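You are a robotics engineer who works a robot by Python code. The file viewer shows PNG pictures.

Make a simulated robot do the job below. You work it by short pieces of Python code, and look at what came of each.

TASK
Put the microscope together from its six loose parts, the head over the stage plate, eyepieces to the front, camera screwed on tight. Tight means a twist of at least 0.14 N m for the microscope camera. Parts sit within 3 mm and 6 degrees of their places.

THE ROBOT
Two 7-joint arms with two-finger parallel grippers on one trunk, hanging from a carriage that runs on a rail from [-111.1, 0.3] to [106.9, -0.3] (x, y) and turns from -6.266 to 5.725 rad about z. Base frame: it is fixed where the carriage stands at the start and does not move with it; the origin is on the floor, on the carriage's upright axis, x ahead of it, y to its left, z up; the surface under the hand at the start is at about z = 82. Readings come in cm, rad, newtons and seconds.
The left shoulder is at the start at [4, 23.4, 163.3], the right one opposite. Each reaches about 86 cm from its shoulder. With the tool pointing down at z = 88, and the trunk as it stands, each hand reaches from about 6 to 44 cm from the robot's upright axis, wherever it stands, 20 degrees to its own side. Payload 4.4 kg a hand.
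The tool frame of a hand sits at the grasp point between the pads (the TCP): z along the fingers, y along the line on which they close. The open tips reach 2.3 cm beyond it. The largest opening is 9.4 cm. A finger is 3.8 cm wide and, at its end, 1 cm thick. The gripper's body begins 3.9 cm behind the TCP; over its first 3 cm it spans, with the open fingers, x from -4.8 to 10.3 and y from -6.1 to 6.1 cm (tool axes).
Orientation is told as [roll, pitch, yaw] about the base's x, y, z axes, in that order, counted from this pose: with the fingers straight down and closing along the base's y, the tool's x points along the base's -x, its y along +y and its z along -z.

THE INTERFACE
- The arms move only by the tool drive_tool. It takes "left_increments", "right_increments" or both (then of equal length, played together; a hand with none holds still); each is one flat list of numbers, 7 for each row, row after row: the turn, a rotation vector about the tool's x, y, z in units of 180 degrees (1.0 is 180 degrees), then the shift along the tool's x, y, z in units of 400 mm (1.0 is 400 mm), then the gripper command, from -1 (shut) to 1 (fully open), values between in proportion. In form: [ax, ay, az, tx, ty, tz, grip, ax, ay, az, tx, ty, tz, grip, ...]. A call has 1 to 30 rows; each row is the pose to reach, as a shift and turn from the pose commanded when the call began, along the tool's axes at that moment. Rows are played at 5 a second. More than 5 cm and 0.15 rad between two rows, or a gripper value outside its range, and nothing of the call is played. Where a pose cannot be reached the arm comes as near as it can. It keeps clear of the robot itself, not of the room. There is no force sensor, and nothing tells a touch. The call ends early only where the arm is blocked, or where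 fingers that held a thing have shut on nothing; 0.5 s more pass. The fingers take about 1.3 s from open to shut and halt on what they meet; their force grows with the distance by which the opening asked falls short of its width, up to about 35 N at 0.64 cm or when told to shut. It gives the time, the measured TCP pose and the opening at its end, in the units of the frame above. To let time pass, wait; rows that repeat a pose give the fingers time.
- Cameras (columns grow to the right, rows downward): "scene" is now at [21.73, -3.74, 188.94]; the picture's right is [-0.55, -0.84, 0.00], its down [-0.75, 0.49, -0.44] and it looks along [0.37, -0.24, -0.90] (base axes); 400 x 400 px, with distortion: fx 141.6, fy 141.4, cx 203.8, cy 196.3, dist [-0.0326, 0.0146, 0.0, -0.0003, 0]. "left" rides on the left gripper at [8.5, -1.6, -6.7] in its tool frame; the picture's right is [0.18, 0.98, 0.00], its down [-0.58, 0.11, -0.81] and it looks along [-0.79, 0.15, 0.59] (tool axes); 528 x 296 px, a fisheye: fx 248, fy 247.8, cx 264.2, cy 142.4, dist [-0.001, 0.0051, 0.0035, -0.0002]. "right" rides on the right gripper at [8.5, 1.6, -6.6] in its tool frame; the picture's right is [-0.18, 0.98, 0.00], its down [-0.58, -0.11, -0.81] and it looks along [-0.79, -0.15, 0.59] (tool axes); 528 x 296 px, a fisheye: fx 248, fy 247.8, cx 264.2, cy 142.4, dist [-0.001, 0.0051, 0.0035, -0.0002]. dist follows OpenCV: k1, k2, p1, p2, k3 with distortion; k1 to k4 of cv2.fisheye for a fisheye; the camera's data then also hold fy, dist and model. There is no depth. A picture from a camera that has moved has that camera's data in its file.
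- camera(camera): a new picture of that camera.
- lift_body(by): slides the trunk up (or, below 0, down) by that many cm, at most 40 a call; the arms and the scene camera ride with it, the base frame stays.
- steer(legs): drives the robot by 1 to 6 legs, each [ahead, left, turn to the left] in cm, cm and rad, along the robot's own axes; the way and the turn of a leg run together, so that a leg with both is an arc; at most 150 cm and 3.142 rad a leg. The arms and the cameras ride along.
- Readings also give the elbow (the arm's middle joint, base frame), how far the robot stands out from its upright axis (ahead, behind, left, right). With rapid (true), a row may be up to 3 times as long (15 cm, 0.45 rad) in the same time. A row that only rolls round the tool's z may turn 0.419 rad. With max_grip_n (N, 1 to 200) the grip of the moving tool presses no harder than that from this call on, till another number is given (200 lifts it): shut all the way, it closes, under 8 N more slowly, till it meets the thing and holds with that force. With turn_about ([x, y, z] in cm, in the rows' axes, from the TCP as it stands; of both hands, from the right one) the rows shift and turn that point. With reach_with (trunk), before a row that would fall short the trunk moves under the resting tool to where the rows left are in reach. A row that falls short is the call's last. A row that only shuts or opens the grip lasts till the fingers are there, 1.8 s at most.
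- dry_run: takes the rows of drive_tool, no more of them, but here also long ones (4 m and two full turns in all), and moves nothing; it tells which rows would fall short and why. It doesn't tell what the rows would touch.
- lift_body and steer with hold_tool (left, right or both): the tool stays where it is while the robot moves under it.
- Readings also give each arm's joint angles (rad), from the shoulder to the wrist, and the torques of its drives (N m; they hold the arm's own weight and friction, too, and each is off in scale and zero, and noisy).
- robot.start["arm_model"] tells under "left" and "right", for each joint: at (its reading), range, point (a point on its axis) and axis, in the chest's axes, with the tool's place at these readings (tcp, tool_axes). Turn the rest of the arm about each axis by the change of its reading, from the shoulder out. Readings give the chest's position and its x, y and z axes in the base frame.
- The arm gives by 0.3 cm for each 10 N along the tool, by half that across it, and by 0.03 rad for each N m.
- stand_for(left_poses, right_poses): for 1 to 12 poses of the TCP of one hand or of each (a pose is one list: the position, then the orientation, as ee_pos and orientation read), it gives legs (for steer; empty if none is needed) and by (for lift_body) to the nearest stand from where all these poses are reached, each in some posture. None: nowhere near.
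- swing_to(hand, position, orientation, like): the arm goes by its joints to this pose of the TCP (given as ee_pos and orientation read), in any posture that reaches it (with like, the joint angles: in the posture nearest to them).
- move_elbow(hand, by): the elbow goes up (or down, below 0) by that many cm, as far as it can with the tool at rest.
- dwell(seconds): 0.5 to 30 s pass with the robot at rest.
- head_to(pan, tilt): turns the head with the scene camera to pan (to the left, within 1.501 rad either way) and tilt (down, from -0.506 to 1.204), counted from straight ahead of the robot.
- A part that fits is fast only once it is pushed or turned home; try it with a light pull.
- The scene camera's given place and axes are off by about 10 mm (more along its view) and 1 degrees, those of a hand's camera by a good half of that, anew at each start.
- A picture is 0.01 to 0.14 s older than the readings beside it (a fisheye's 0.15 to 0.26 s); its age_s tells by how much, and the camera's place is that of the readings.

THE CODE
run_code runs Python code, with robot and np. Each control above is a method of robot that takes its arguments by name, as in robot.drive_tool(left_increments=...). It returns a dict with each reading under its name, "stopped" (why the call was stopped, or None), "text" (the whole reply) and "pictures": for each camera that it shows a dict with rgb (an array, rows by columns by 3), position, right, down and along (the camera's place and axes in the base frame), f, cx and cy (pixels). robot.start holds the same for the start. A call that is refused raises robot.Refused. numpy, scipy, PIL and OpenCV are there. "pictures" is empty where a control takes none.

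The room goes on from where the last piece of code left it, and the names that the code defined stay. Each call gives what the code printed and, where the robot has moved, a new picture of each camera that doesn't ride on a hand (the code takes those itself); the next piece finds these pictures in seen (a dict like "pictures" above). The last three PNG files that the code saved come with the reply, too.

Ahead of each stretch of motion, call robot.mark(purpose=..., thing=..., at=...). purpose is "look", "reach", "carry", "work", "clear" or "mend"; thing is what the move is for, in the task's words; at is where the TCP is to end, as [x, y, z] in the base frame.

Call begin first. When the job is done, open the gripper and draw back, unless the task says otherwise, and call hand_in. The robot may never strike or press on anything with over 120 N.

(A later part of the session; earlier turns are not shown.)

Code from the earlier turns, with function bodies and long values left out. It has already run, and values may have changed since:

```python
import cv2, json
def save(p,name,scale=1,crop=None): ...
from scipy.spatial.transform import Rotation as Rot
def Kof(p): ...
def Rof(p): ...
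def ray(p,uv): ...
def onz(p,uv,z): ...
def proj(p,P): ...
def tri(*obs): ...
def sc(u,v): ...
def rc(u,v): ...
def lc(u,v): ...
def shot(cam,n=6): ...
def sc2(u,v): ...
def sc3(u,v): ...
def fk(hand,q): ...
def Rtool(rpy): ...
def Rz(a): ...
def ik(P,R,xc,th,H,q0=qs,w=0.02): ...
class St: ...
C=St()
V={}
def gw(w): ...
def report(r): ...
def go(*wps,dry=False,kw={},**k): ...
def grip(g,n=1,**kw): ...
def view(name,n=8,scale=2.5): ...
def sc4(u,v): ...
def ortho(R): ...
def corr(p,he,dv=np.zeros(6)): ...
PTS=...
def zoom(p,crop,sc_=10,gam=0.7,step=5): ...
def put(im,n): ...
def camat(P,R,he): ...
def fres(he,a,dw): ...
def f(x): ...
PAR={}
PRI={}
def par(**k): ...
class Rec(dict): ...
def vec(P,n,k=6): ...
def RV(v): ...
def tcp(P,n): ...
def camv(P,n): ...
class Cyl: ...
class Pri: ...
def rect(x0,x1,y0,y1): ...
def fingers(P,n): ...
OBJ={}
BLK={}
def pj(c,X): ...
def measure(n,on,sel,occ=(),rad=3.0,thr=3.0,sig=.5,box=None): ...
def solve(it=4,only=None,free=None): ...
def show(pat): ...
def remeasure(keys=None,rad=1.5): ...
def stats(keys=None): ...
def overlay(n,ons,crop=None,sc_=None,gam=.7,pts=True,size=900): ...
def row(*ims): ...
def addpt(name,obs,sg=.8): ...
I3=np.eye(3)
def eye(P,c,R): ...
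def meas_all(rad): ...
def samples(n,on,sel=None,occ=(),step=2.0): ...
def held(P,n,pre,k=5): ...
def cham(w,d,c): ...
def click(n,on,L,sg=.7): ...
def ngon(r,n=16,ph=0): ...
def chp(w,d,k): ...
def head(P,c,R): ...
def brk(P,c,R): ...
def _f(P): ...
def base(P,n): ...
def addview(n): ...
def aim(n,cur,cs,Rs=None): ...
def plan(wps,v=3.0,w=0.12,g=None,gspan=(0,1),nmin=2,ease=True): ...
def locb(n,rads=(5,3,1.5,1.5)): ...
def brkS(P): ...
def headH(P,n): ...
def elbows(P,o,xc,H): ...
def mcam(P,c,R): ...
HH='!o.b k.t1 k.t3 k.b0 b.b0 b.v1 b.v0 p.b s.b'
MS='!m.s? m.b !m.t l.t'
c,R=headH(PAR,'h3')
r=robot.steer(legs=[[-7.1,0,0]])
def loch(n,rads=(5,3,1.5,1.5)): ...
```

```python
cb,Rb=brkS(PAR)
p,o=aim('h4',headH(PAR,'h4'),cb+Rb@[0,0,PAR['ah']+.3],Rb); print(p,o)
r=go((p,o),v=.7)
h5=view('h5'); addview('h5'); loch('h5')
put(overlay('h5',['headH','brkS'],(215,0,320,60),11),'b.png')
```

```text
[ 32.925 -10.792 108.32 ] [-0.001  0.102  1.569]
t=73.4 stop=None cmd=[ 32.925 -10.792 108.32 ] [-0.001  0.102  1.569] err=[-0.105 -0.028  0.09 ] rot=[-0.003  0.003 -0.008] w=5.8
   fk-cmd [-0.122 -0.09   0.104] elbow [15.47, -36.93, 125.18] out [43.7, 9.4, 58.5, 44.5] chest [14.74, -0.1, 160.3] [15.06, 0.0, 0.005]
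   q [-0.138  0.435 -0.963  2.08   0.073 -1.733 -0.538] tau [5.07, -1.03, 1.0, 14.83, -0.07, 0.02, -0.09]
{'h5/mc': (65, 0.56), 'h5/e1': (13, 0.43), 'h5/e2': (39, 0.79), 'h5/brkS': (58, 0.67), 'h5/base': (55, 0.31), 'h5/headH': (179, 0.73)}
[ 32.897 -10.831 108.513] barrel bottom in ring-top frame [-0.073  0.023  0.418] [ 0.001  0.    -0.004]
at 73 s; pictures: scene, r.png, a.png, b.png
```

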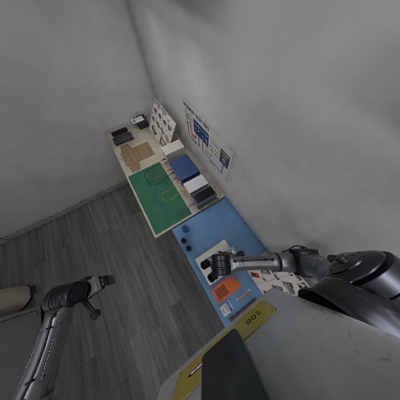

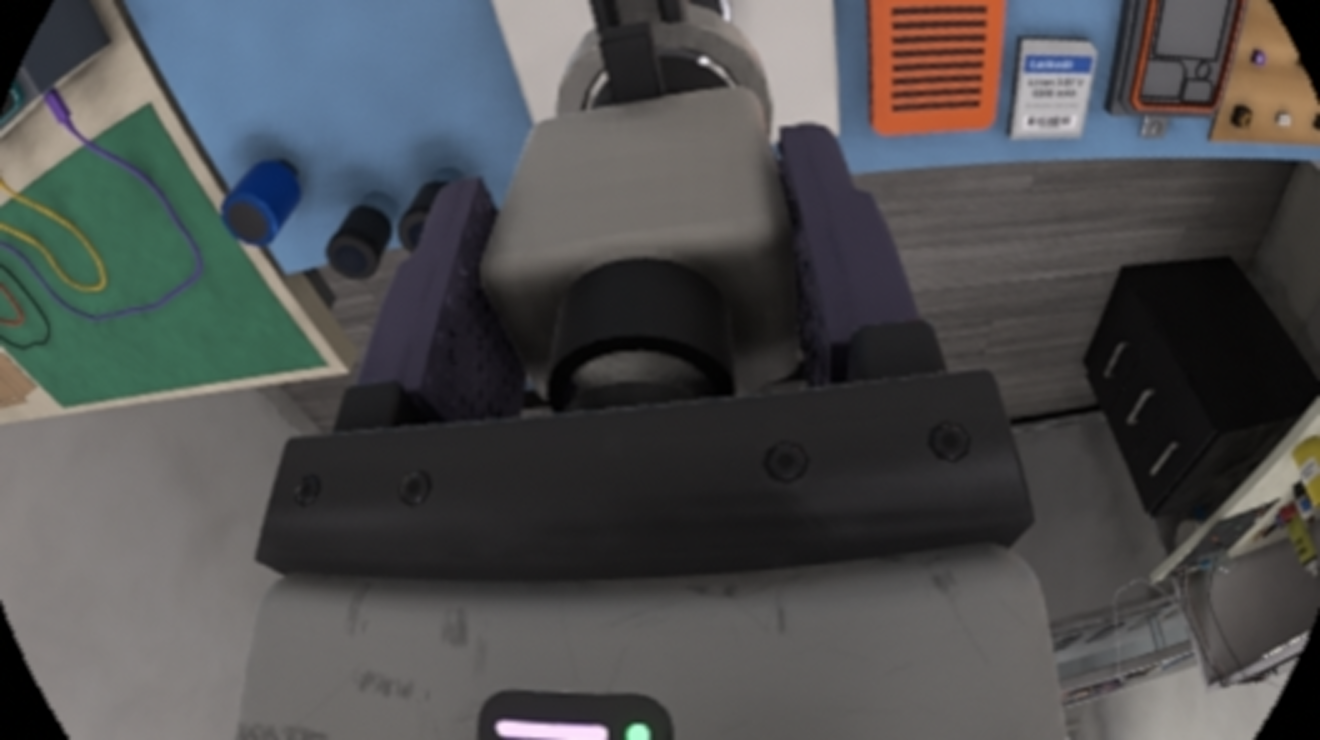

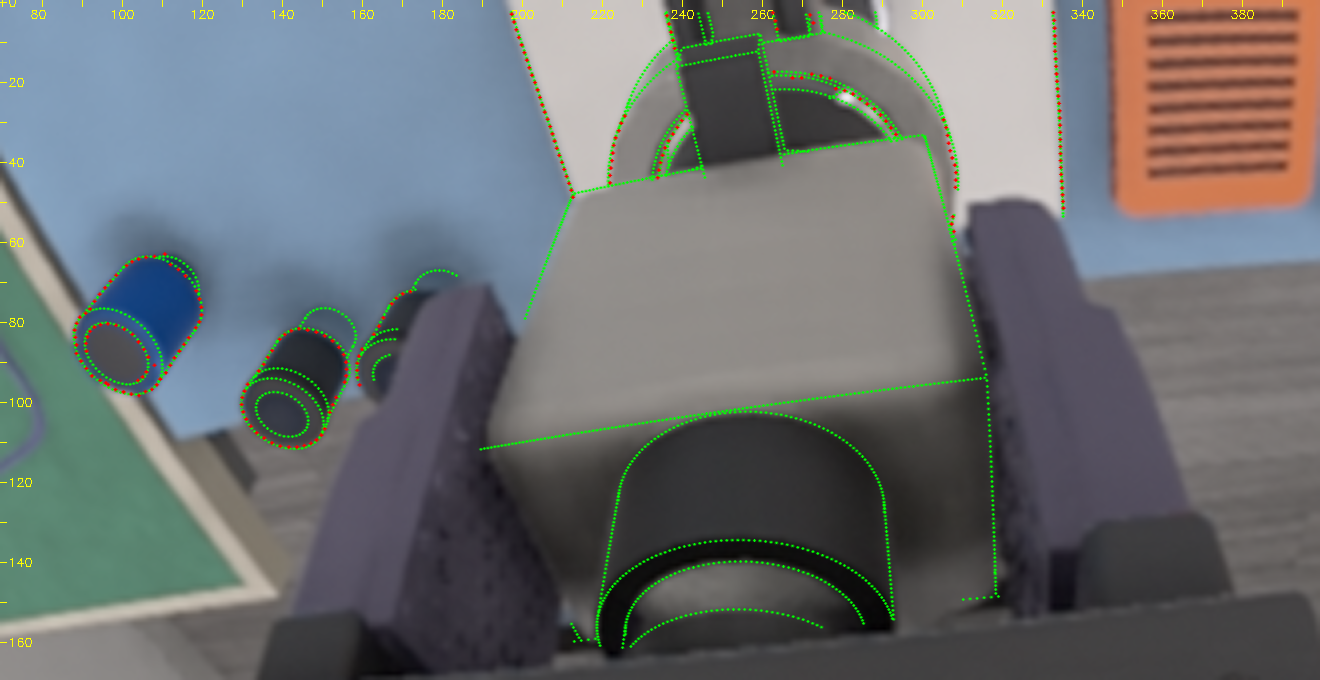

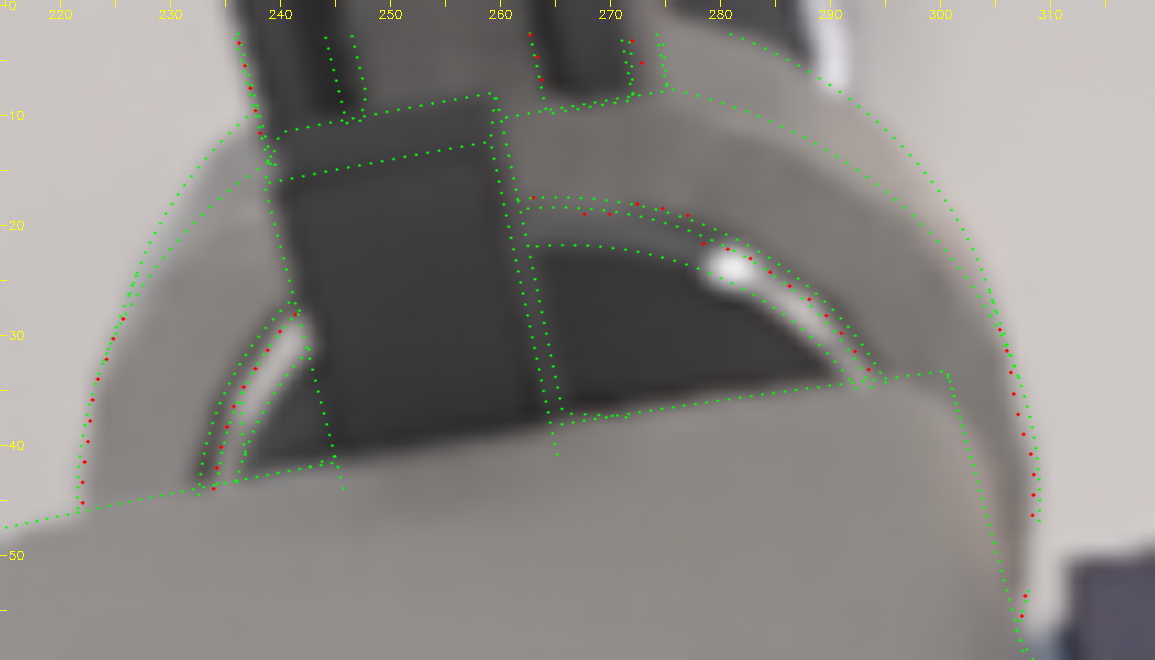

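```python
ph=C.p+[.08,-.02,0]; oh=C.rpy+[0,0,.004]; ax_=Rb[:,2]
r=go((ph-1.1*ax_,oh),v=.45,ease=False)
if r['right_ee_pos'][2]-C.p[2]<.3 and r['right_joint torques'][3]>12:
    r=go((ph-3.4*ax_,oh),v=.8)
h6=view('h6'); addview('h6'); loch('h6')
put(overlay('h6',['headH','brkS'],(215,0,320,60),11),'b.png')
```

```text
t=74.6 stop=None cmd=[ 33.002 -10.825 107.22 ] [-0.001  0.102  1.573] err=[-0.142  0.045  0.04 ] rot=[-0.002  0.    -0.001] w=5.8
   fk-cmd [-0.21  -0.039  0.156] elbow [15.47, -36.93, 125.18] out [43.7, 9.4, 58.5, 44.6] chest [14.73, -0.09, 160.3] [15.06, 0.0, 0.005]
   q [-0.138  0.436 -0.969  2.049  0.068 -1.696 -0.545] tau [4.79, 0.11, 1.09, 15.0, -0.2, -0.02, -0.07]
t=75.9 stop=None cmd=[ 32.996 -10.85  104.92 ] [-0.001  0.102  1.573] err=[-0.096 -0.02  -0.   ] rot=[-0.001  0.003  0.   ] w=5.8
   fk-cmd [-0.173 -0.061  0.013] elbow [15.73, -36.82, 124.88] out [43.6, 9.4, 58.5, 44.3] chest [14.73, -0.08, 160.3] [15.06, 0.0, 0.005]
   q [-0.136  0.429 -0.974  1.97   0.066 -1.627 -0.546] tau [6.56, 0.4, 1.88, 14.06, -0.3, -0.16, -0.11]
{'h6/mc': (68, 0.58), 'h6/e1': (13, 0.35), 'h6/e2': (40, 0.77), 'h6/brkS': (31, 0.51), 'h6/base': (66, 0.35), 'h6/headH': (164, 0.83)}
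[ 32.975 -10.978 105.075] barrel bottom in ring-top frame [ 0.019 -0.061 -3.016] [ 0.003 -0.002  0.007]
at 76 s; pictures: scene, r.png, a.png, b.png
```

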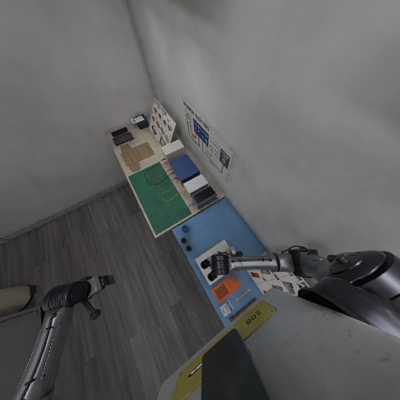

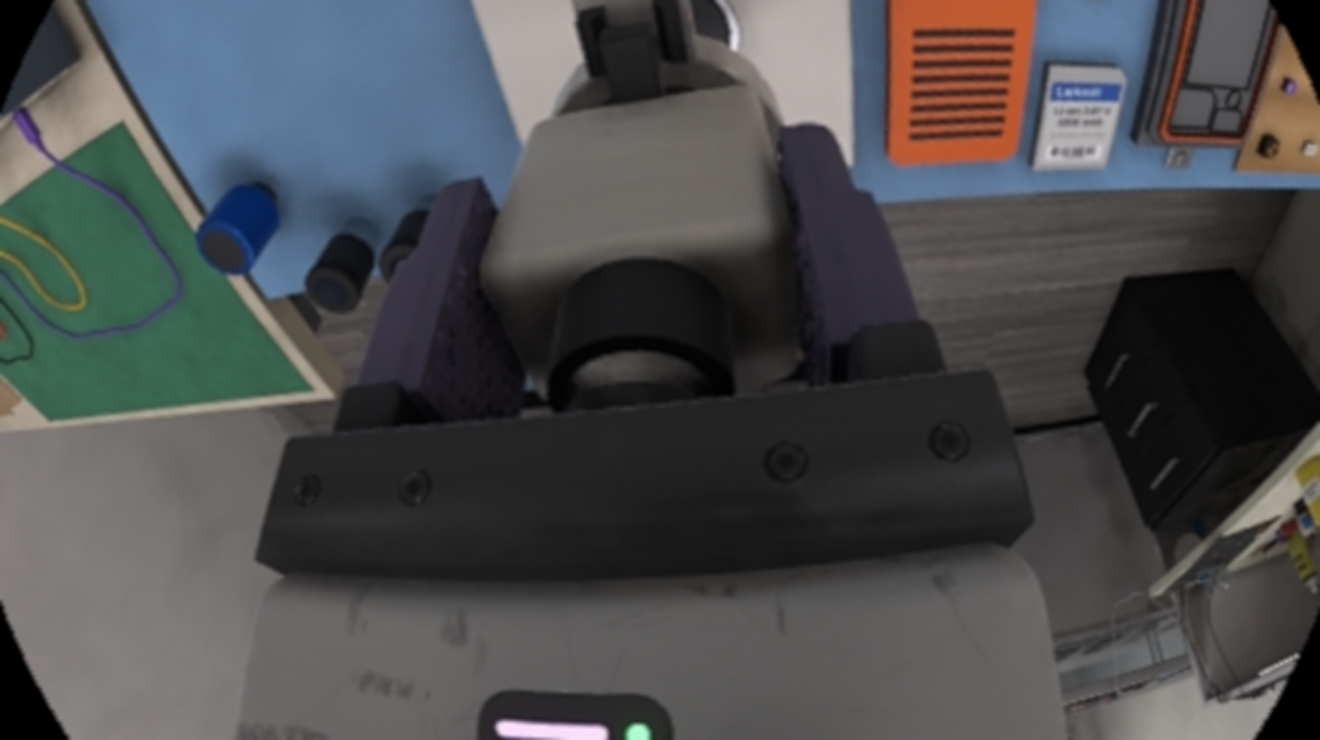

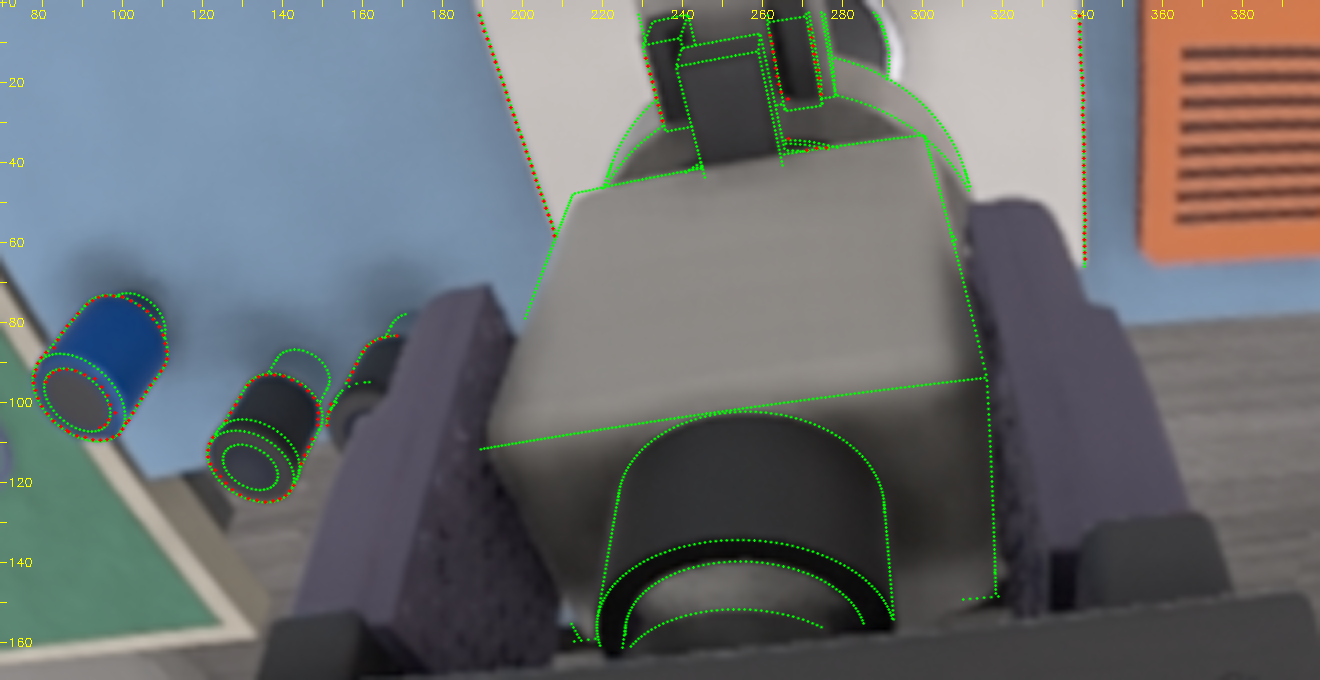

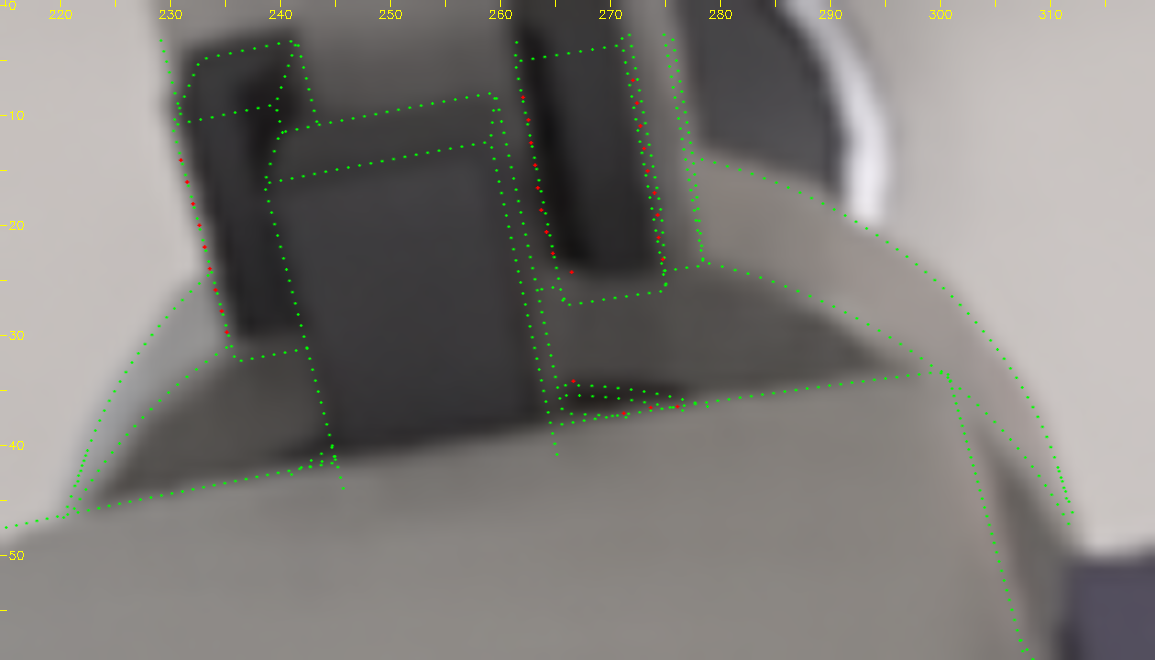

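```python
robot.mark(purpose='work',thing='head',at=[32.97,-10.95,103.3])
ph2=C.p+[-.01,.04,0]; oh=C.rpy+[0,0,-.005]
r=go((ph2-.9*ax_,oh),v=.45,ease=False)
if r['right_joint torques'][3]>11.5:
    r=go((ph2-2.25*ax_,oh),v=.45)
h7=view('h7'); addview('h7'); loch('h7')
put(overlay('h7',['headH','brkS'],(215,0,320,60),11),'b.png')
```

```text
t=77.2 stop=None cmd=[ 32.983 -10.82  104.02 ] [-0.001  0.102  1.568] err=[-0.043  0.07   0.05 ] rot=[-0.     0.004  0.004] w=5.8
   fk-cmd [-0.104 -0.091  0.041] elbow [16.09, -36.6, 125.11] out [43.6, 9.4, 58.5, 44.1] chest [14.73, -0.08, 160.3] [15.06, 0.0, 0.005]
   q [-0.134  0.426 -0.976  1.941  0.066 -1.6   -0.548] tau [6.54, -0.11, 1.84, 13.58, -0.65, -0.23, -0.09]
t=78.7 stop=None cmd=[ 32.98  -10.835 102.671] [-0.001  0.102  1.568] err=[0.    0.065 1.059] rot=[-0.007  0.002  0.004] w=5.8
   fk-cmd [-0.135  0.086  1.098] elbow [16.03, -36.44, 124.99] out [43.7, 9.4, 58.4, 43.9] chest [14.73, -0.14, 160.33] [15.05, 0.0, 0.005]
   q [-0.134  0.417 -0.979  1.927  0.056 -1.597 -0.545] tau [2.19, 2.22, 1.08, 2.15, -0.11, 1.0, -0.12]
{'h7/mc': (69, 0.42), 'h7/e1': (13, 0.45), 'h7/e2': (39, 0.73), 'h7/brkS': (28, 0.63), 'h7/base': (68, 0.32), 'h7/headH': (169, 1.0)}
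[ 32.989 -10.93  103.734] barrel bottom in ring-top frame [ 0.049 -0.065 -4.37 ] [-0.003 -0.003  0.005]
at 79 s; pictures: scene, r.png, a.png, b.png
```

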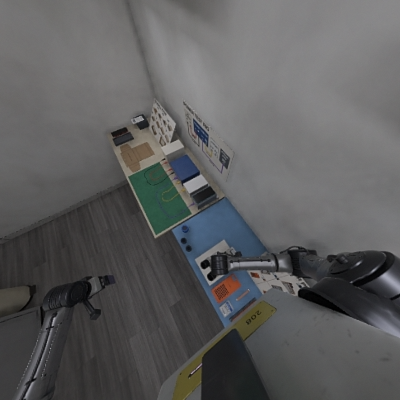

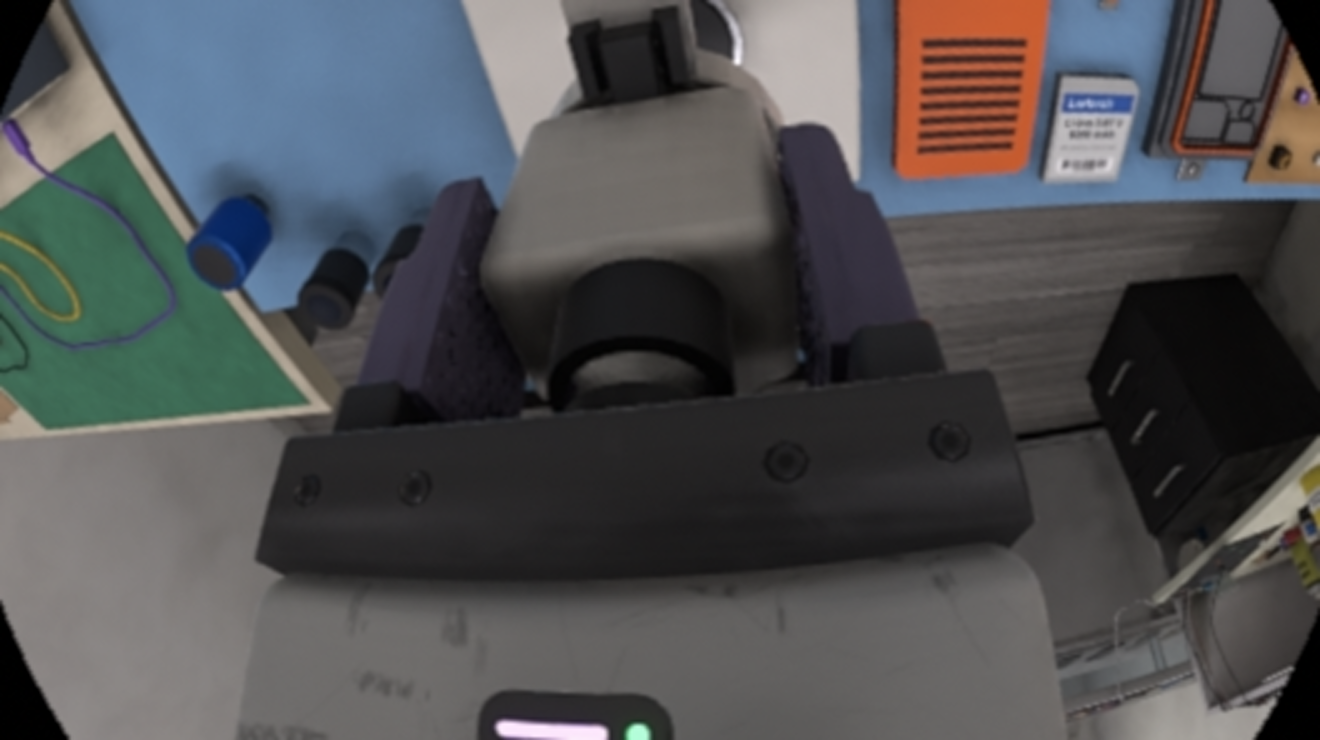

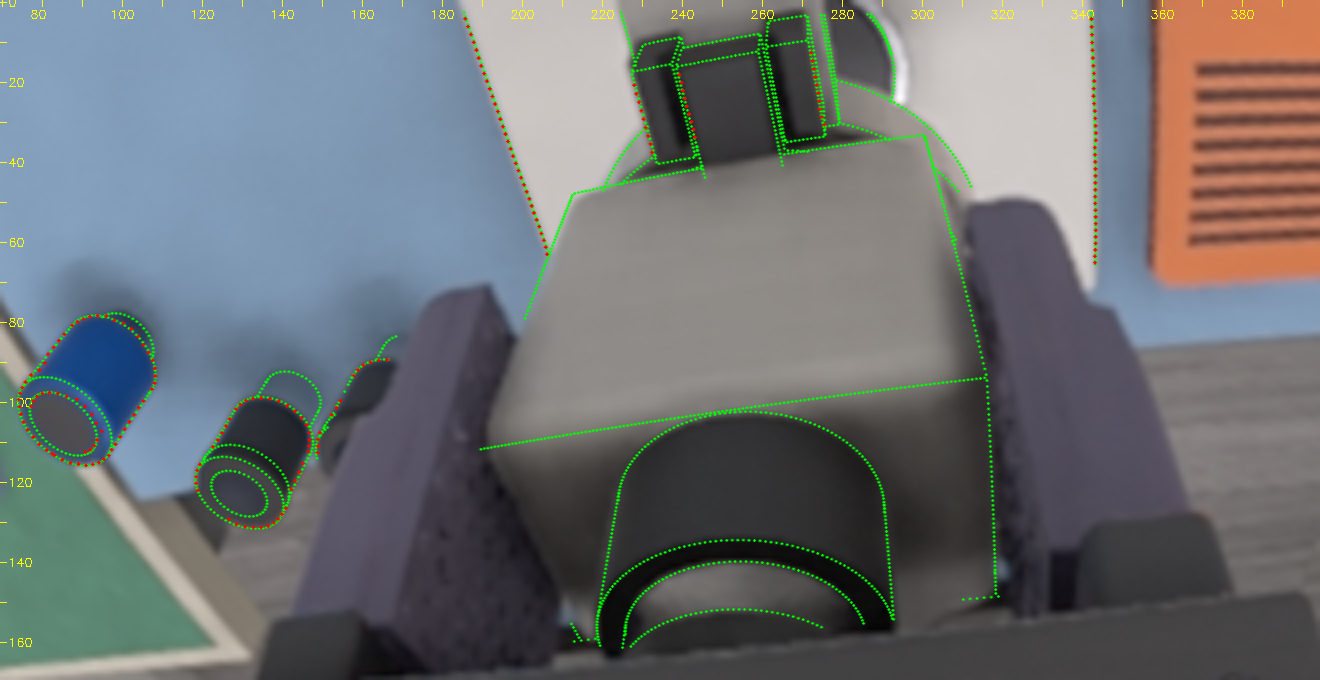

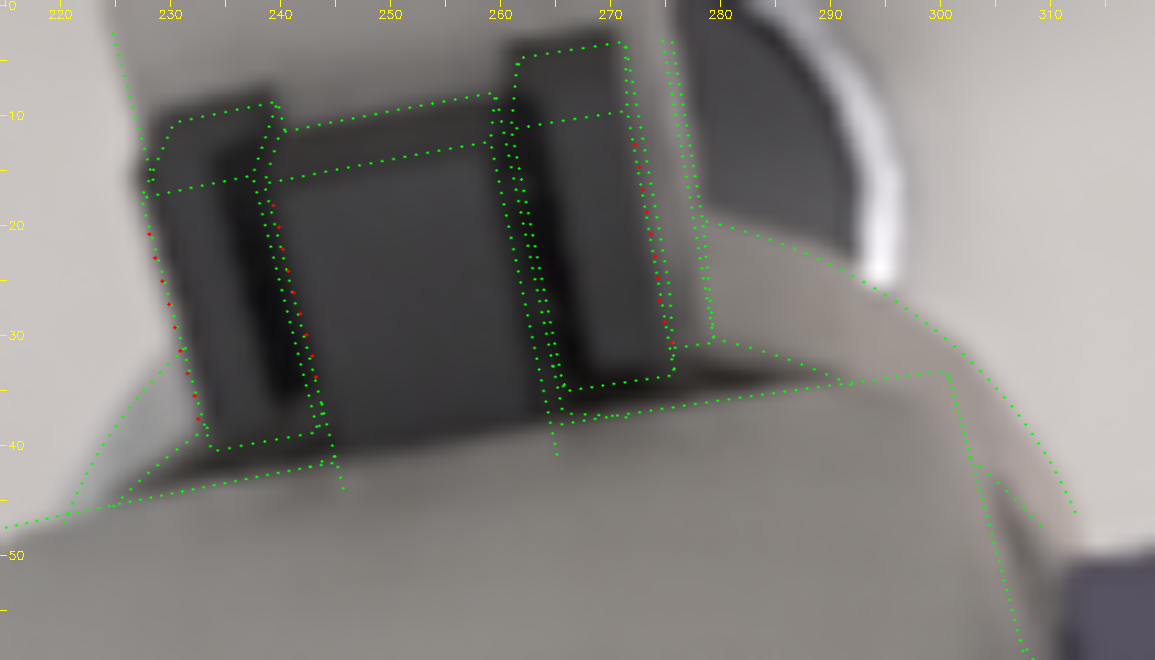

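```python
def hz(n,crop,sc_,lo,hi,curves):
    im=V[n]['f32'][crop[1]:crop[3],crop[0]:crop[2]]; im=cv2.resize(im,None,fx=sc_,fy=sc_,interpolation=cv2.INTER_CUBIC); im=np.ascontiguousarray((np.clip((im-lo)/(hi-lo),0,1)*255).astype(np.uint8))
    for X,col in curves:
        for u in pj(camv(PAR,n),X): cv2.circle(im,tuple(int(x) for x in np.round(((u-crop[:2]+.5)*sc_-.5)*16)),14,col,-1,cv2.LINE_AA,4)
    return im
a=np.linspace(-.2,2.9,90); cen=np.array([PAR['gx'],PAR['gy'],PAR['zt']])
cur=[(cen+np.c_[PAR['grf']*np.cos(a),PAR['grf']*np.sin(a),np.full(90,z)],col) for z,col in ((4.38,(255,0,0)),(4.78,(0,255,0)))]
kk=lambda z:cen+np.c_[np.linspace(-.6,.6,10),np.full(10,-5.33),np.full(10,z)]@Rz(PAR['gyaw']).T
cur+=[(kk(4.38),(255,0,0)),(kk(4.63),(0,255,0))]
put(row(hz('r6',(0,90,65,160),9,15,60,cur),hz('r3',(10,55,75,125),9,15,60,cur)),'a.png')
put(row(hz('r7',(0,110,60,180),9,15,60,cur),hz('r0',(240,15,305,55),9,15,70,[(cen+np.c_[PAR['grf']*np.cos(a+2),PAR['grf']*np.sin(a+2),np.full(90,z)][::2],col) for z,col in ((4.38,(255,0,0)),(4.78,(0,255,0)))])),'b.png')
```

```text
at 79 s; pictures: a.png, b.png
```

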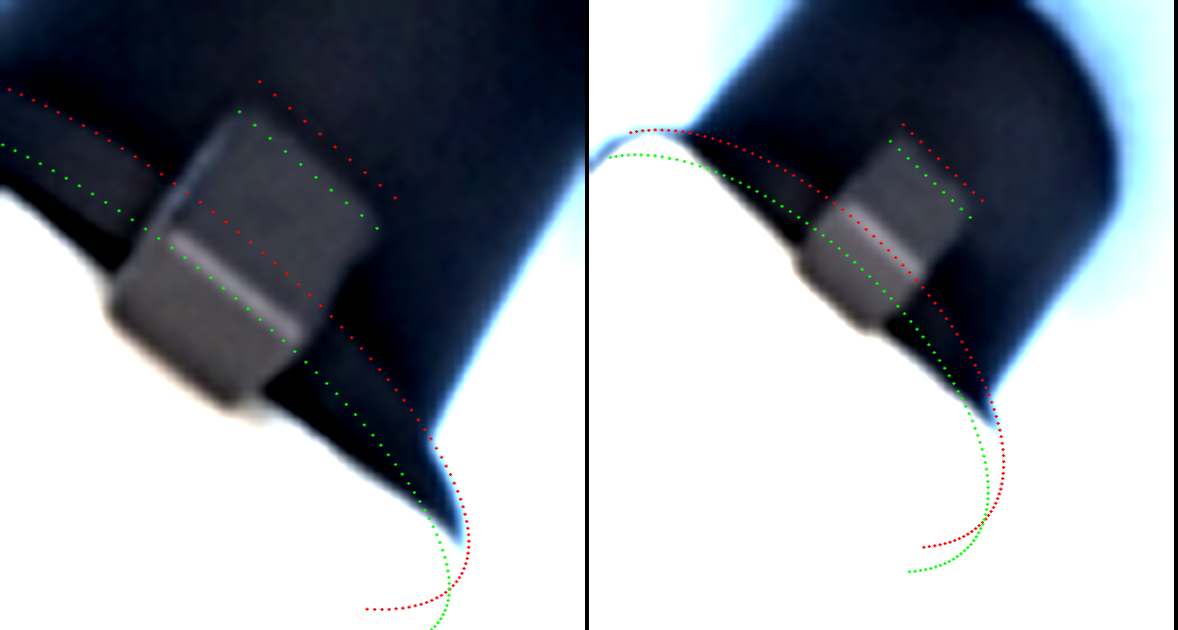

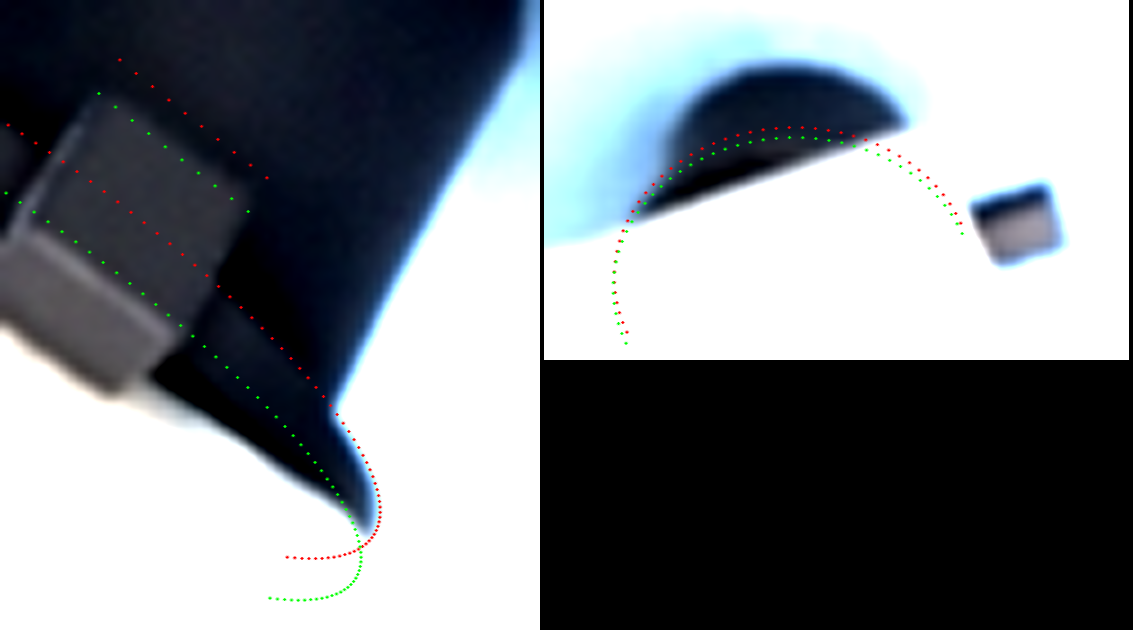

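```python
par(gho=(4.4,.03),grf=(3.38,.05),ghf2=(4.95,.05),alh=(3.2,.2))
for k in [k for k in BLK if k[0] in('h6','h7')]: BLK.pop(k)
for k,b in BLK.items():
    if hasattr(b,'args'): b.args['sel']=b.args['sel'].replace('!f.*','')
remeasure([k for k in BLK if 'head' in k])
robot.mark(purpose='clear',thing='head',at=[33,-10.9,109.8])
x_,y_=C.p[:2]
r=go(((x_,y_,103.6),oh),v=.5,ease=False)
r=go(((x_,y_,103.75),oh),v=.2,g=gw(7.0),gspan=(0,.2),nmin=4,ease=False)
if r['right_width']>6.5:
    r=go(((x_,y_,109.8),oh),v=1.7)
h8=view('h8'); addview('h8')
par(gs0=(0,.06),gs1=(0,.06),gs2=(0,.1),gs3=(0,.01),gs4=(0,.01),gs5=(0,.02))
def headS(P,n=None):
    cb,Rb=brkS(P); d=vec(P,'gs'); R=Rb@RV(d[3:]); return cb+Rb@(d[:3]+[0,0,P['ah']])-R@[0,0,4.4],R
OBJ['headS']=lambda P,n: head(P,*headS(P,n))
put(overlay('h8',['headS','brkS','base','mc','e1','e2'],(70,0,400,170),4),'a.png')
```

```text
t=79.5 stop=None cmd=[ 32.98  -10.835 103.6  ] [-0.001  0.102  1.568] err=[-0.01   0.035  0.16 ] rot=[-0.001  0.001  0.004] w=5.8
   fk-cmd [-0.075 -0.018  0.22 ] elbow [15.89, -36.43, 124.96] out [43.7, 9.4, 58.5, 44.1] chest [14.74, -0.08, 160.26] [15.06, 0.0, 0.005]
   q [-0.134  0.424 -0.977  1.934  0.063 -1.593 -0.546] tau [4.51, 1.54, 2.01, 12.36, -0.37, -0.18, -0.12]
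t=81.1 stop=None cmd=[ 32.98  -10.835 103.75 ] [-0.001  0.102  1.568] err=[-0.04   0.045 -0.09 ] rot=[-0.004  0.002 -0.002] w=7.0
   fk-cmd [-0.239 -0.074  0.06 ] elbow [15.84, -36.56, 124.88] out [43.7, 9.4, 58.5, 44.1] chest [14.74, -0.1, 160.3] [15.06, 0.0, 0.005]
   q [-0.138  0.424 -0.976  1.934  0.061 -1.593 -0.541] tau [3.03, 0.15, 0.55, 10.6, -0.19, -0.15, -0.07]
t=82.8 stop=None cmd=[ 32.98  -10.835 109.8  ] [-0.001  0.102  1.568] err=[-0.06  -0.105  0.01 ] rot=[-0.004  0.002 -0.002] w=7.0
   fk-cmd [-0.035 -0.081  0.141] elbow [15.96, -37.05, 125.25] out [43.7, 9.4, 58.5, 44.7] chest [14.75, -0.1, 160.3] [15.06, 0.0, 0.005]
   q [-0.131  0.44  -0.963  2.126  0.08  -1.775 -0.536] tau [4.51, 0.28, 1.0, 11.02, 0.03, -0.12, -0.13]
at 83 s; pictures: scene, r.png, a.png
```

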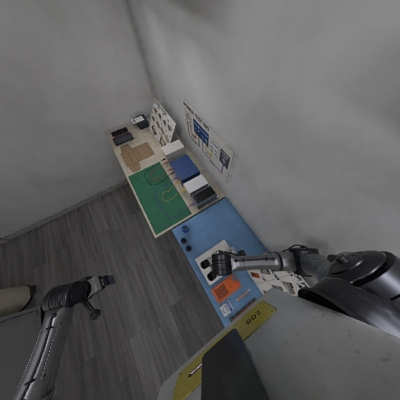

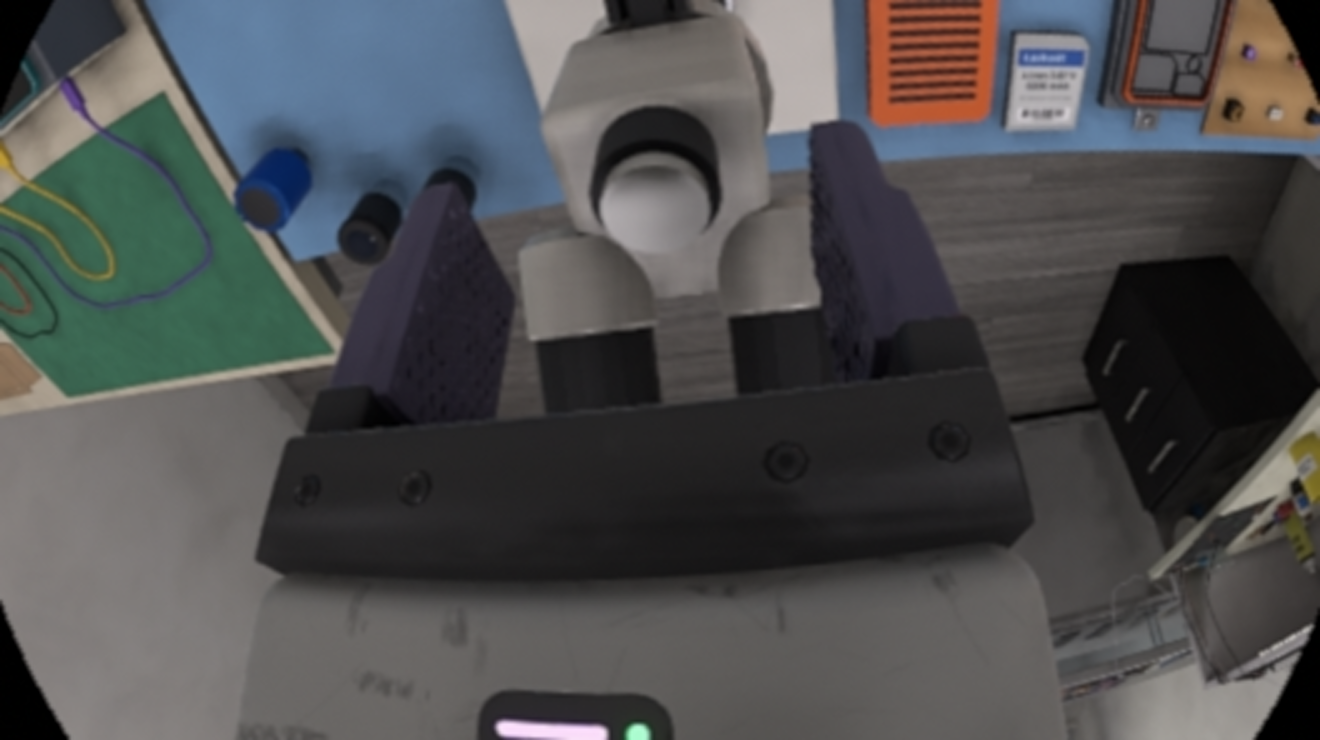

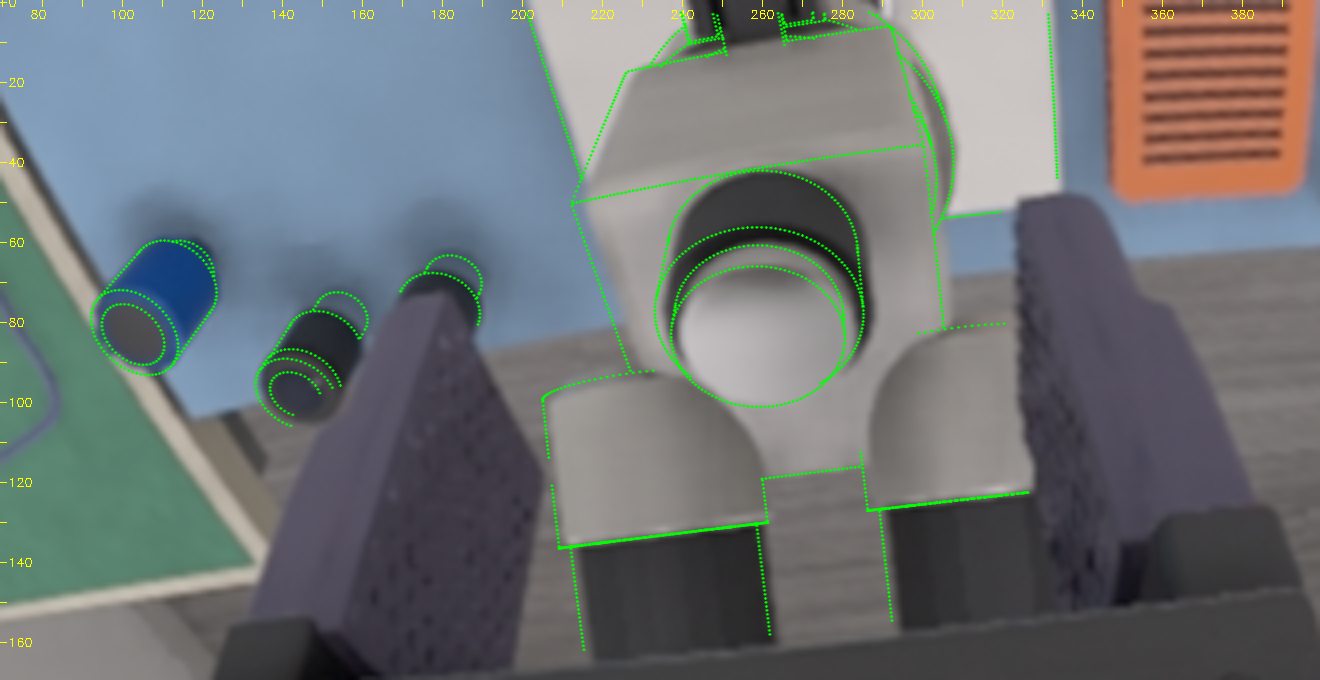

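```python
for i,sg in enumerate((.15,.15,.15,.02,.02,.03)): PRI[f'gs{i}']=(0,sg)
HS3='b.b0 !b.v? !b.t? p.b p.s? s.b t?.s? t?.b !u?.s? !t?.t'
n='h8'
for rad in (5,3,1.5,1.5):
    measure(n,'mc',MS,rad=min(rad,2),thr=3);measure(n,'e2','m.b !m.s? !c.t',occ=['e1'],rad=min(rad,2),thr=5); measure(n,'base','b.t?',occ=['headS','brkS'],rad=min(rad,2),thr=5)
    measure(n,'headS',HS3,rad=rad,thr=4); solve(3,only=[k for k in BLK if k[0]==n],free=f'v{n}_* gs[0-5]')
solve(3)
stats([k for k in BLK if k[0]==n]); show('gs[0-5] vh8_* zt he? e*'); c,R=headS(PAR); print(c,Rot.from_matrix(R).as_rotvec())
def simq(q,X,xc,H,W=np.ones(7)):
    q=np.array(q,float); el=[]
    for x in X:
        for it in range(8):
            p,r,pts,axs=fk('right',q); e=np.r_[(x[:3]-[xc,-.08,H]-p)/100,Rot.from_matrix(Rtool(x[3:])@r.T).as_rotvec()]
            J=np.vstack([np.cross(axs,p-pts).T/100,axs.T]); q=q+W*(np.linalg.pinv(J*W)@e)*(1/(4-it) if it<3 else 1)
        el.append(pts[3]+[xc,-.08,H])
    return q,np.array(el)
sv=(C.p.copy(),C.rpy.copy()); C.p,C.rpy=V['h2']['cmd']
_,X=plan((((46,-29.8,98),(0,.1,-1.27)),((46,-20,107),(0,.1,.15)),((40,-11.05,109.8),(0,.1,1.565))),v=2.6,w=.125)
q,el=simq(V['h2']['read']['right_joint angles'],X,22,160.3); print(q,V['h3']['read']['right_joint angles'],el[:,1].round(0))
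C.p,C.rpy=sv[0]+[13,0,0],sv[1]
_,X=plan((((49.55,-2.9,91.8),(0,-.6,np.pi/2)),),v=2.6)
q,el=simq(C.last['right_joint angles'],X,27.75,160.3); print(q,el[:,1].round(0),el[-1])
C.p,C.rpy=X[-1,:3],X[-1,3:]
_,X=plan((((46,1,104),(0,-.2,np.pi/2)),((29.8,2,111.3),(0,.19,np.pi/2)),),v=2.6)
q,el=simq(q,X,27.75,160.3); print(q,el[:,1].round(0),el[-1])
C.p,C.rpy=sv
```

```text
{'h8/mc': (66, 0.52), 'h8/e2': (23, 0.6), 'h8/base': (55, 0.19), 'h8/headS': (268, 0.52)}
he0=-0.084(0.044)  he1=0.333(0.016)  he2=-0.981(0.109)  he3=-0.006(0.000)  he4=0.002(0.001)  he5=0.004(0.001)  zt=81.968(0.111)  e1x=49.509(0.056)  e1y=-0.013(0.036)  e2x=55.582(0.062)  e2y=0.319(0.041)  eh=5.897(0.023)  er=1.881(0.006)  er2=1.816(0.004)  eh1=2.333(0.024)  eh2=4.645(1.038)  er0=1.300(2.000)  erl=1.193(0.005)  vh8_0=0.118(0.054)  vh8_1=0.059(0.069)  vh8_2=0.106(0.051)  vh8_3=0.000(0.001)  vh8_4=-0.001(0.001)  vh8_5=0.000(0.001)  gs0=-0.035(0.030)  gs1=-0.033(0.042)  gs2=0.119(0.050)  gs3=-0.005(0.003)  gs4=0.004(0.003)  gs5=-0.002(0.002)
[32.868 -8.831 92.626] [-0.017  0.006 -0.006]
[-0.106  0.465 -0.998  2.127  0.106 -1.761 -0.498] [-0.096, 0.468, -1.011, 2.128, 0.112, -1.768, -0.485] [-23. -23. -23. -24. -24. -25. -26. -27. -28. -29. -30. -31. -32. -33. -33. -34. -35. -35. -36. -36. -37. -37. -37. -38. -38. -38. -38. -38.]
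[-0.023  0.321 -0.976  1.328  0.79  -0.651 -1.075] [-37. -37. -37. -37. -36. -36. -35. -34. -33. -33. -33.] [ 32.676 -32.861 123.914]
[-0.334  0.149 -1.304  1.982 -0.352 -1.921 -0.342] [-33. -33. -32. -31. -31. -30. -29. -28. -28. -27. -27. -26. -26. -26. -26.] [ 20.227 -26.097 124.626]
at 83 s; pictures: none, as the robot has not moved
```

```python
oe=np.array([0,-.6,np.pi/2]); zt_=Rtool(oe)[:,2]
G=np.array([PAR['e1x'],PAR['e1y'],PAR['zt']+5.8])
robot.mark(purpose='reach',thing='first eyepiece',at=[float(a) for a in G])
r=robot.steer(legs=[[13,0,0]]); C.p=C.p+[13,0,0]; report(r)
if not r['stopped']:
    r=go((G-5.5*zt_+[0,0,1.0],oe),v=2.6,g=gw(4.6))
v1=view('v1'); addview('v1')
put(overlay('v1',['mc','e1','e2'],(0,0,400,200),4),'a.png')
```

```text
t=84.3 stop=None cmd=[ 45.98  -10.835 109.8  ] [-0.001  0.102  1.568] err=[0.2   0.095 0.06 ] rot=[-0.003  0.002  0.001] w=7.0
   fk-cmd [0.241 0.048 0.049] elbow [29.55, -36.95, 125.55] out [43.7, 9.4, 58.5, 44.7] chest [28.04, -0.04, 160.18] [27.9, -0.36, 0.002]
   q [-0.131  0.438 -0.963  2.126  0.08  -1.777 -0.536] tau [4.17, 1.16, 0.8, 10.68, -0.08, -0.06, -0.11]
t=87.2 stop=None cmd=[49.509 -3.118 93.307] [ 0.    -0.6    1.571] err=[0.231 0.068 0.083] rot=[-0.002  0.001  0.002] w=4.48
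   fk-cmd [ 0.287 -0.1   -0.102] elbow [32.6, -33.82, 124.27] out [43.7, 9.4, 58.5, 42.2] chest [28.09, -0.04, 160.17] [27.95, -0.36, 0.002]
   q [-0.037  0.351 -0.97   1.408  0.75  -0.686 -1.018] tau [6.35, -0.43, 1.15, 9.26, 0.29, 0.16, -0.08]
at 87 s; pictures: scene, r.png, a.png
```

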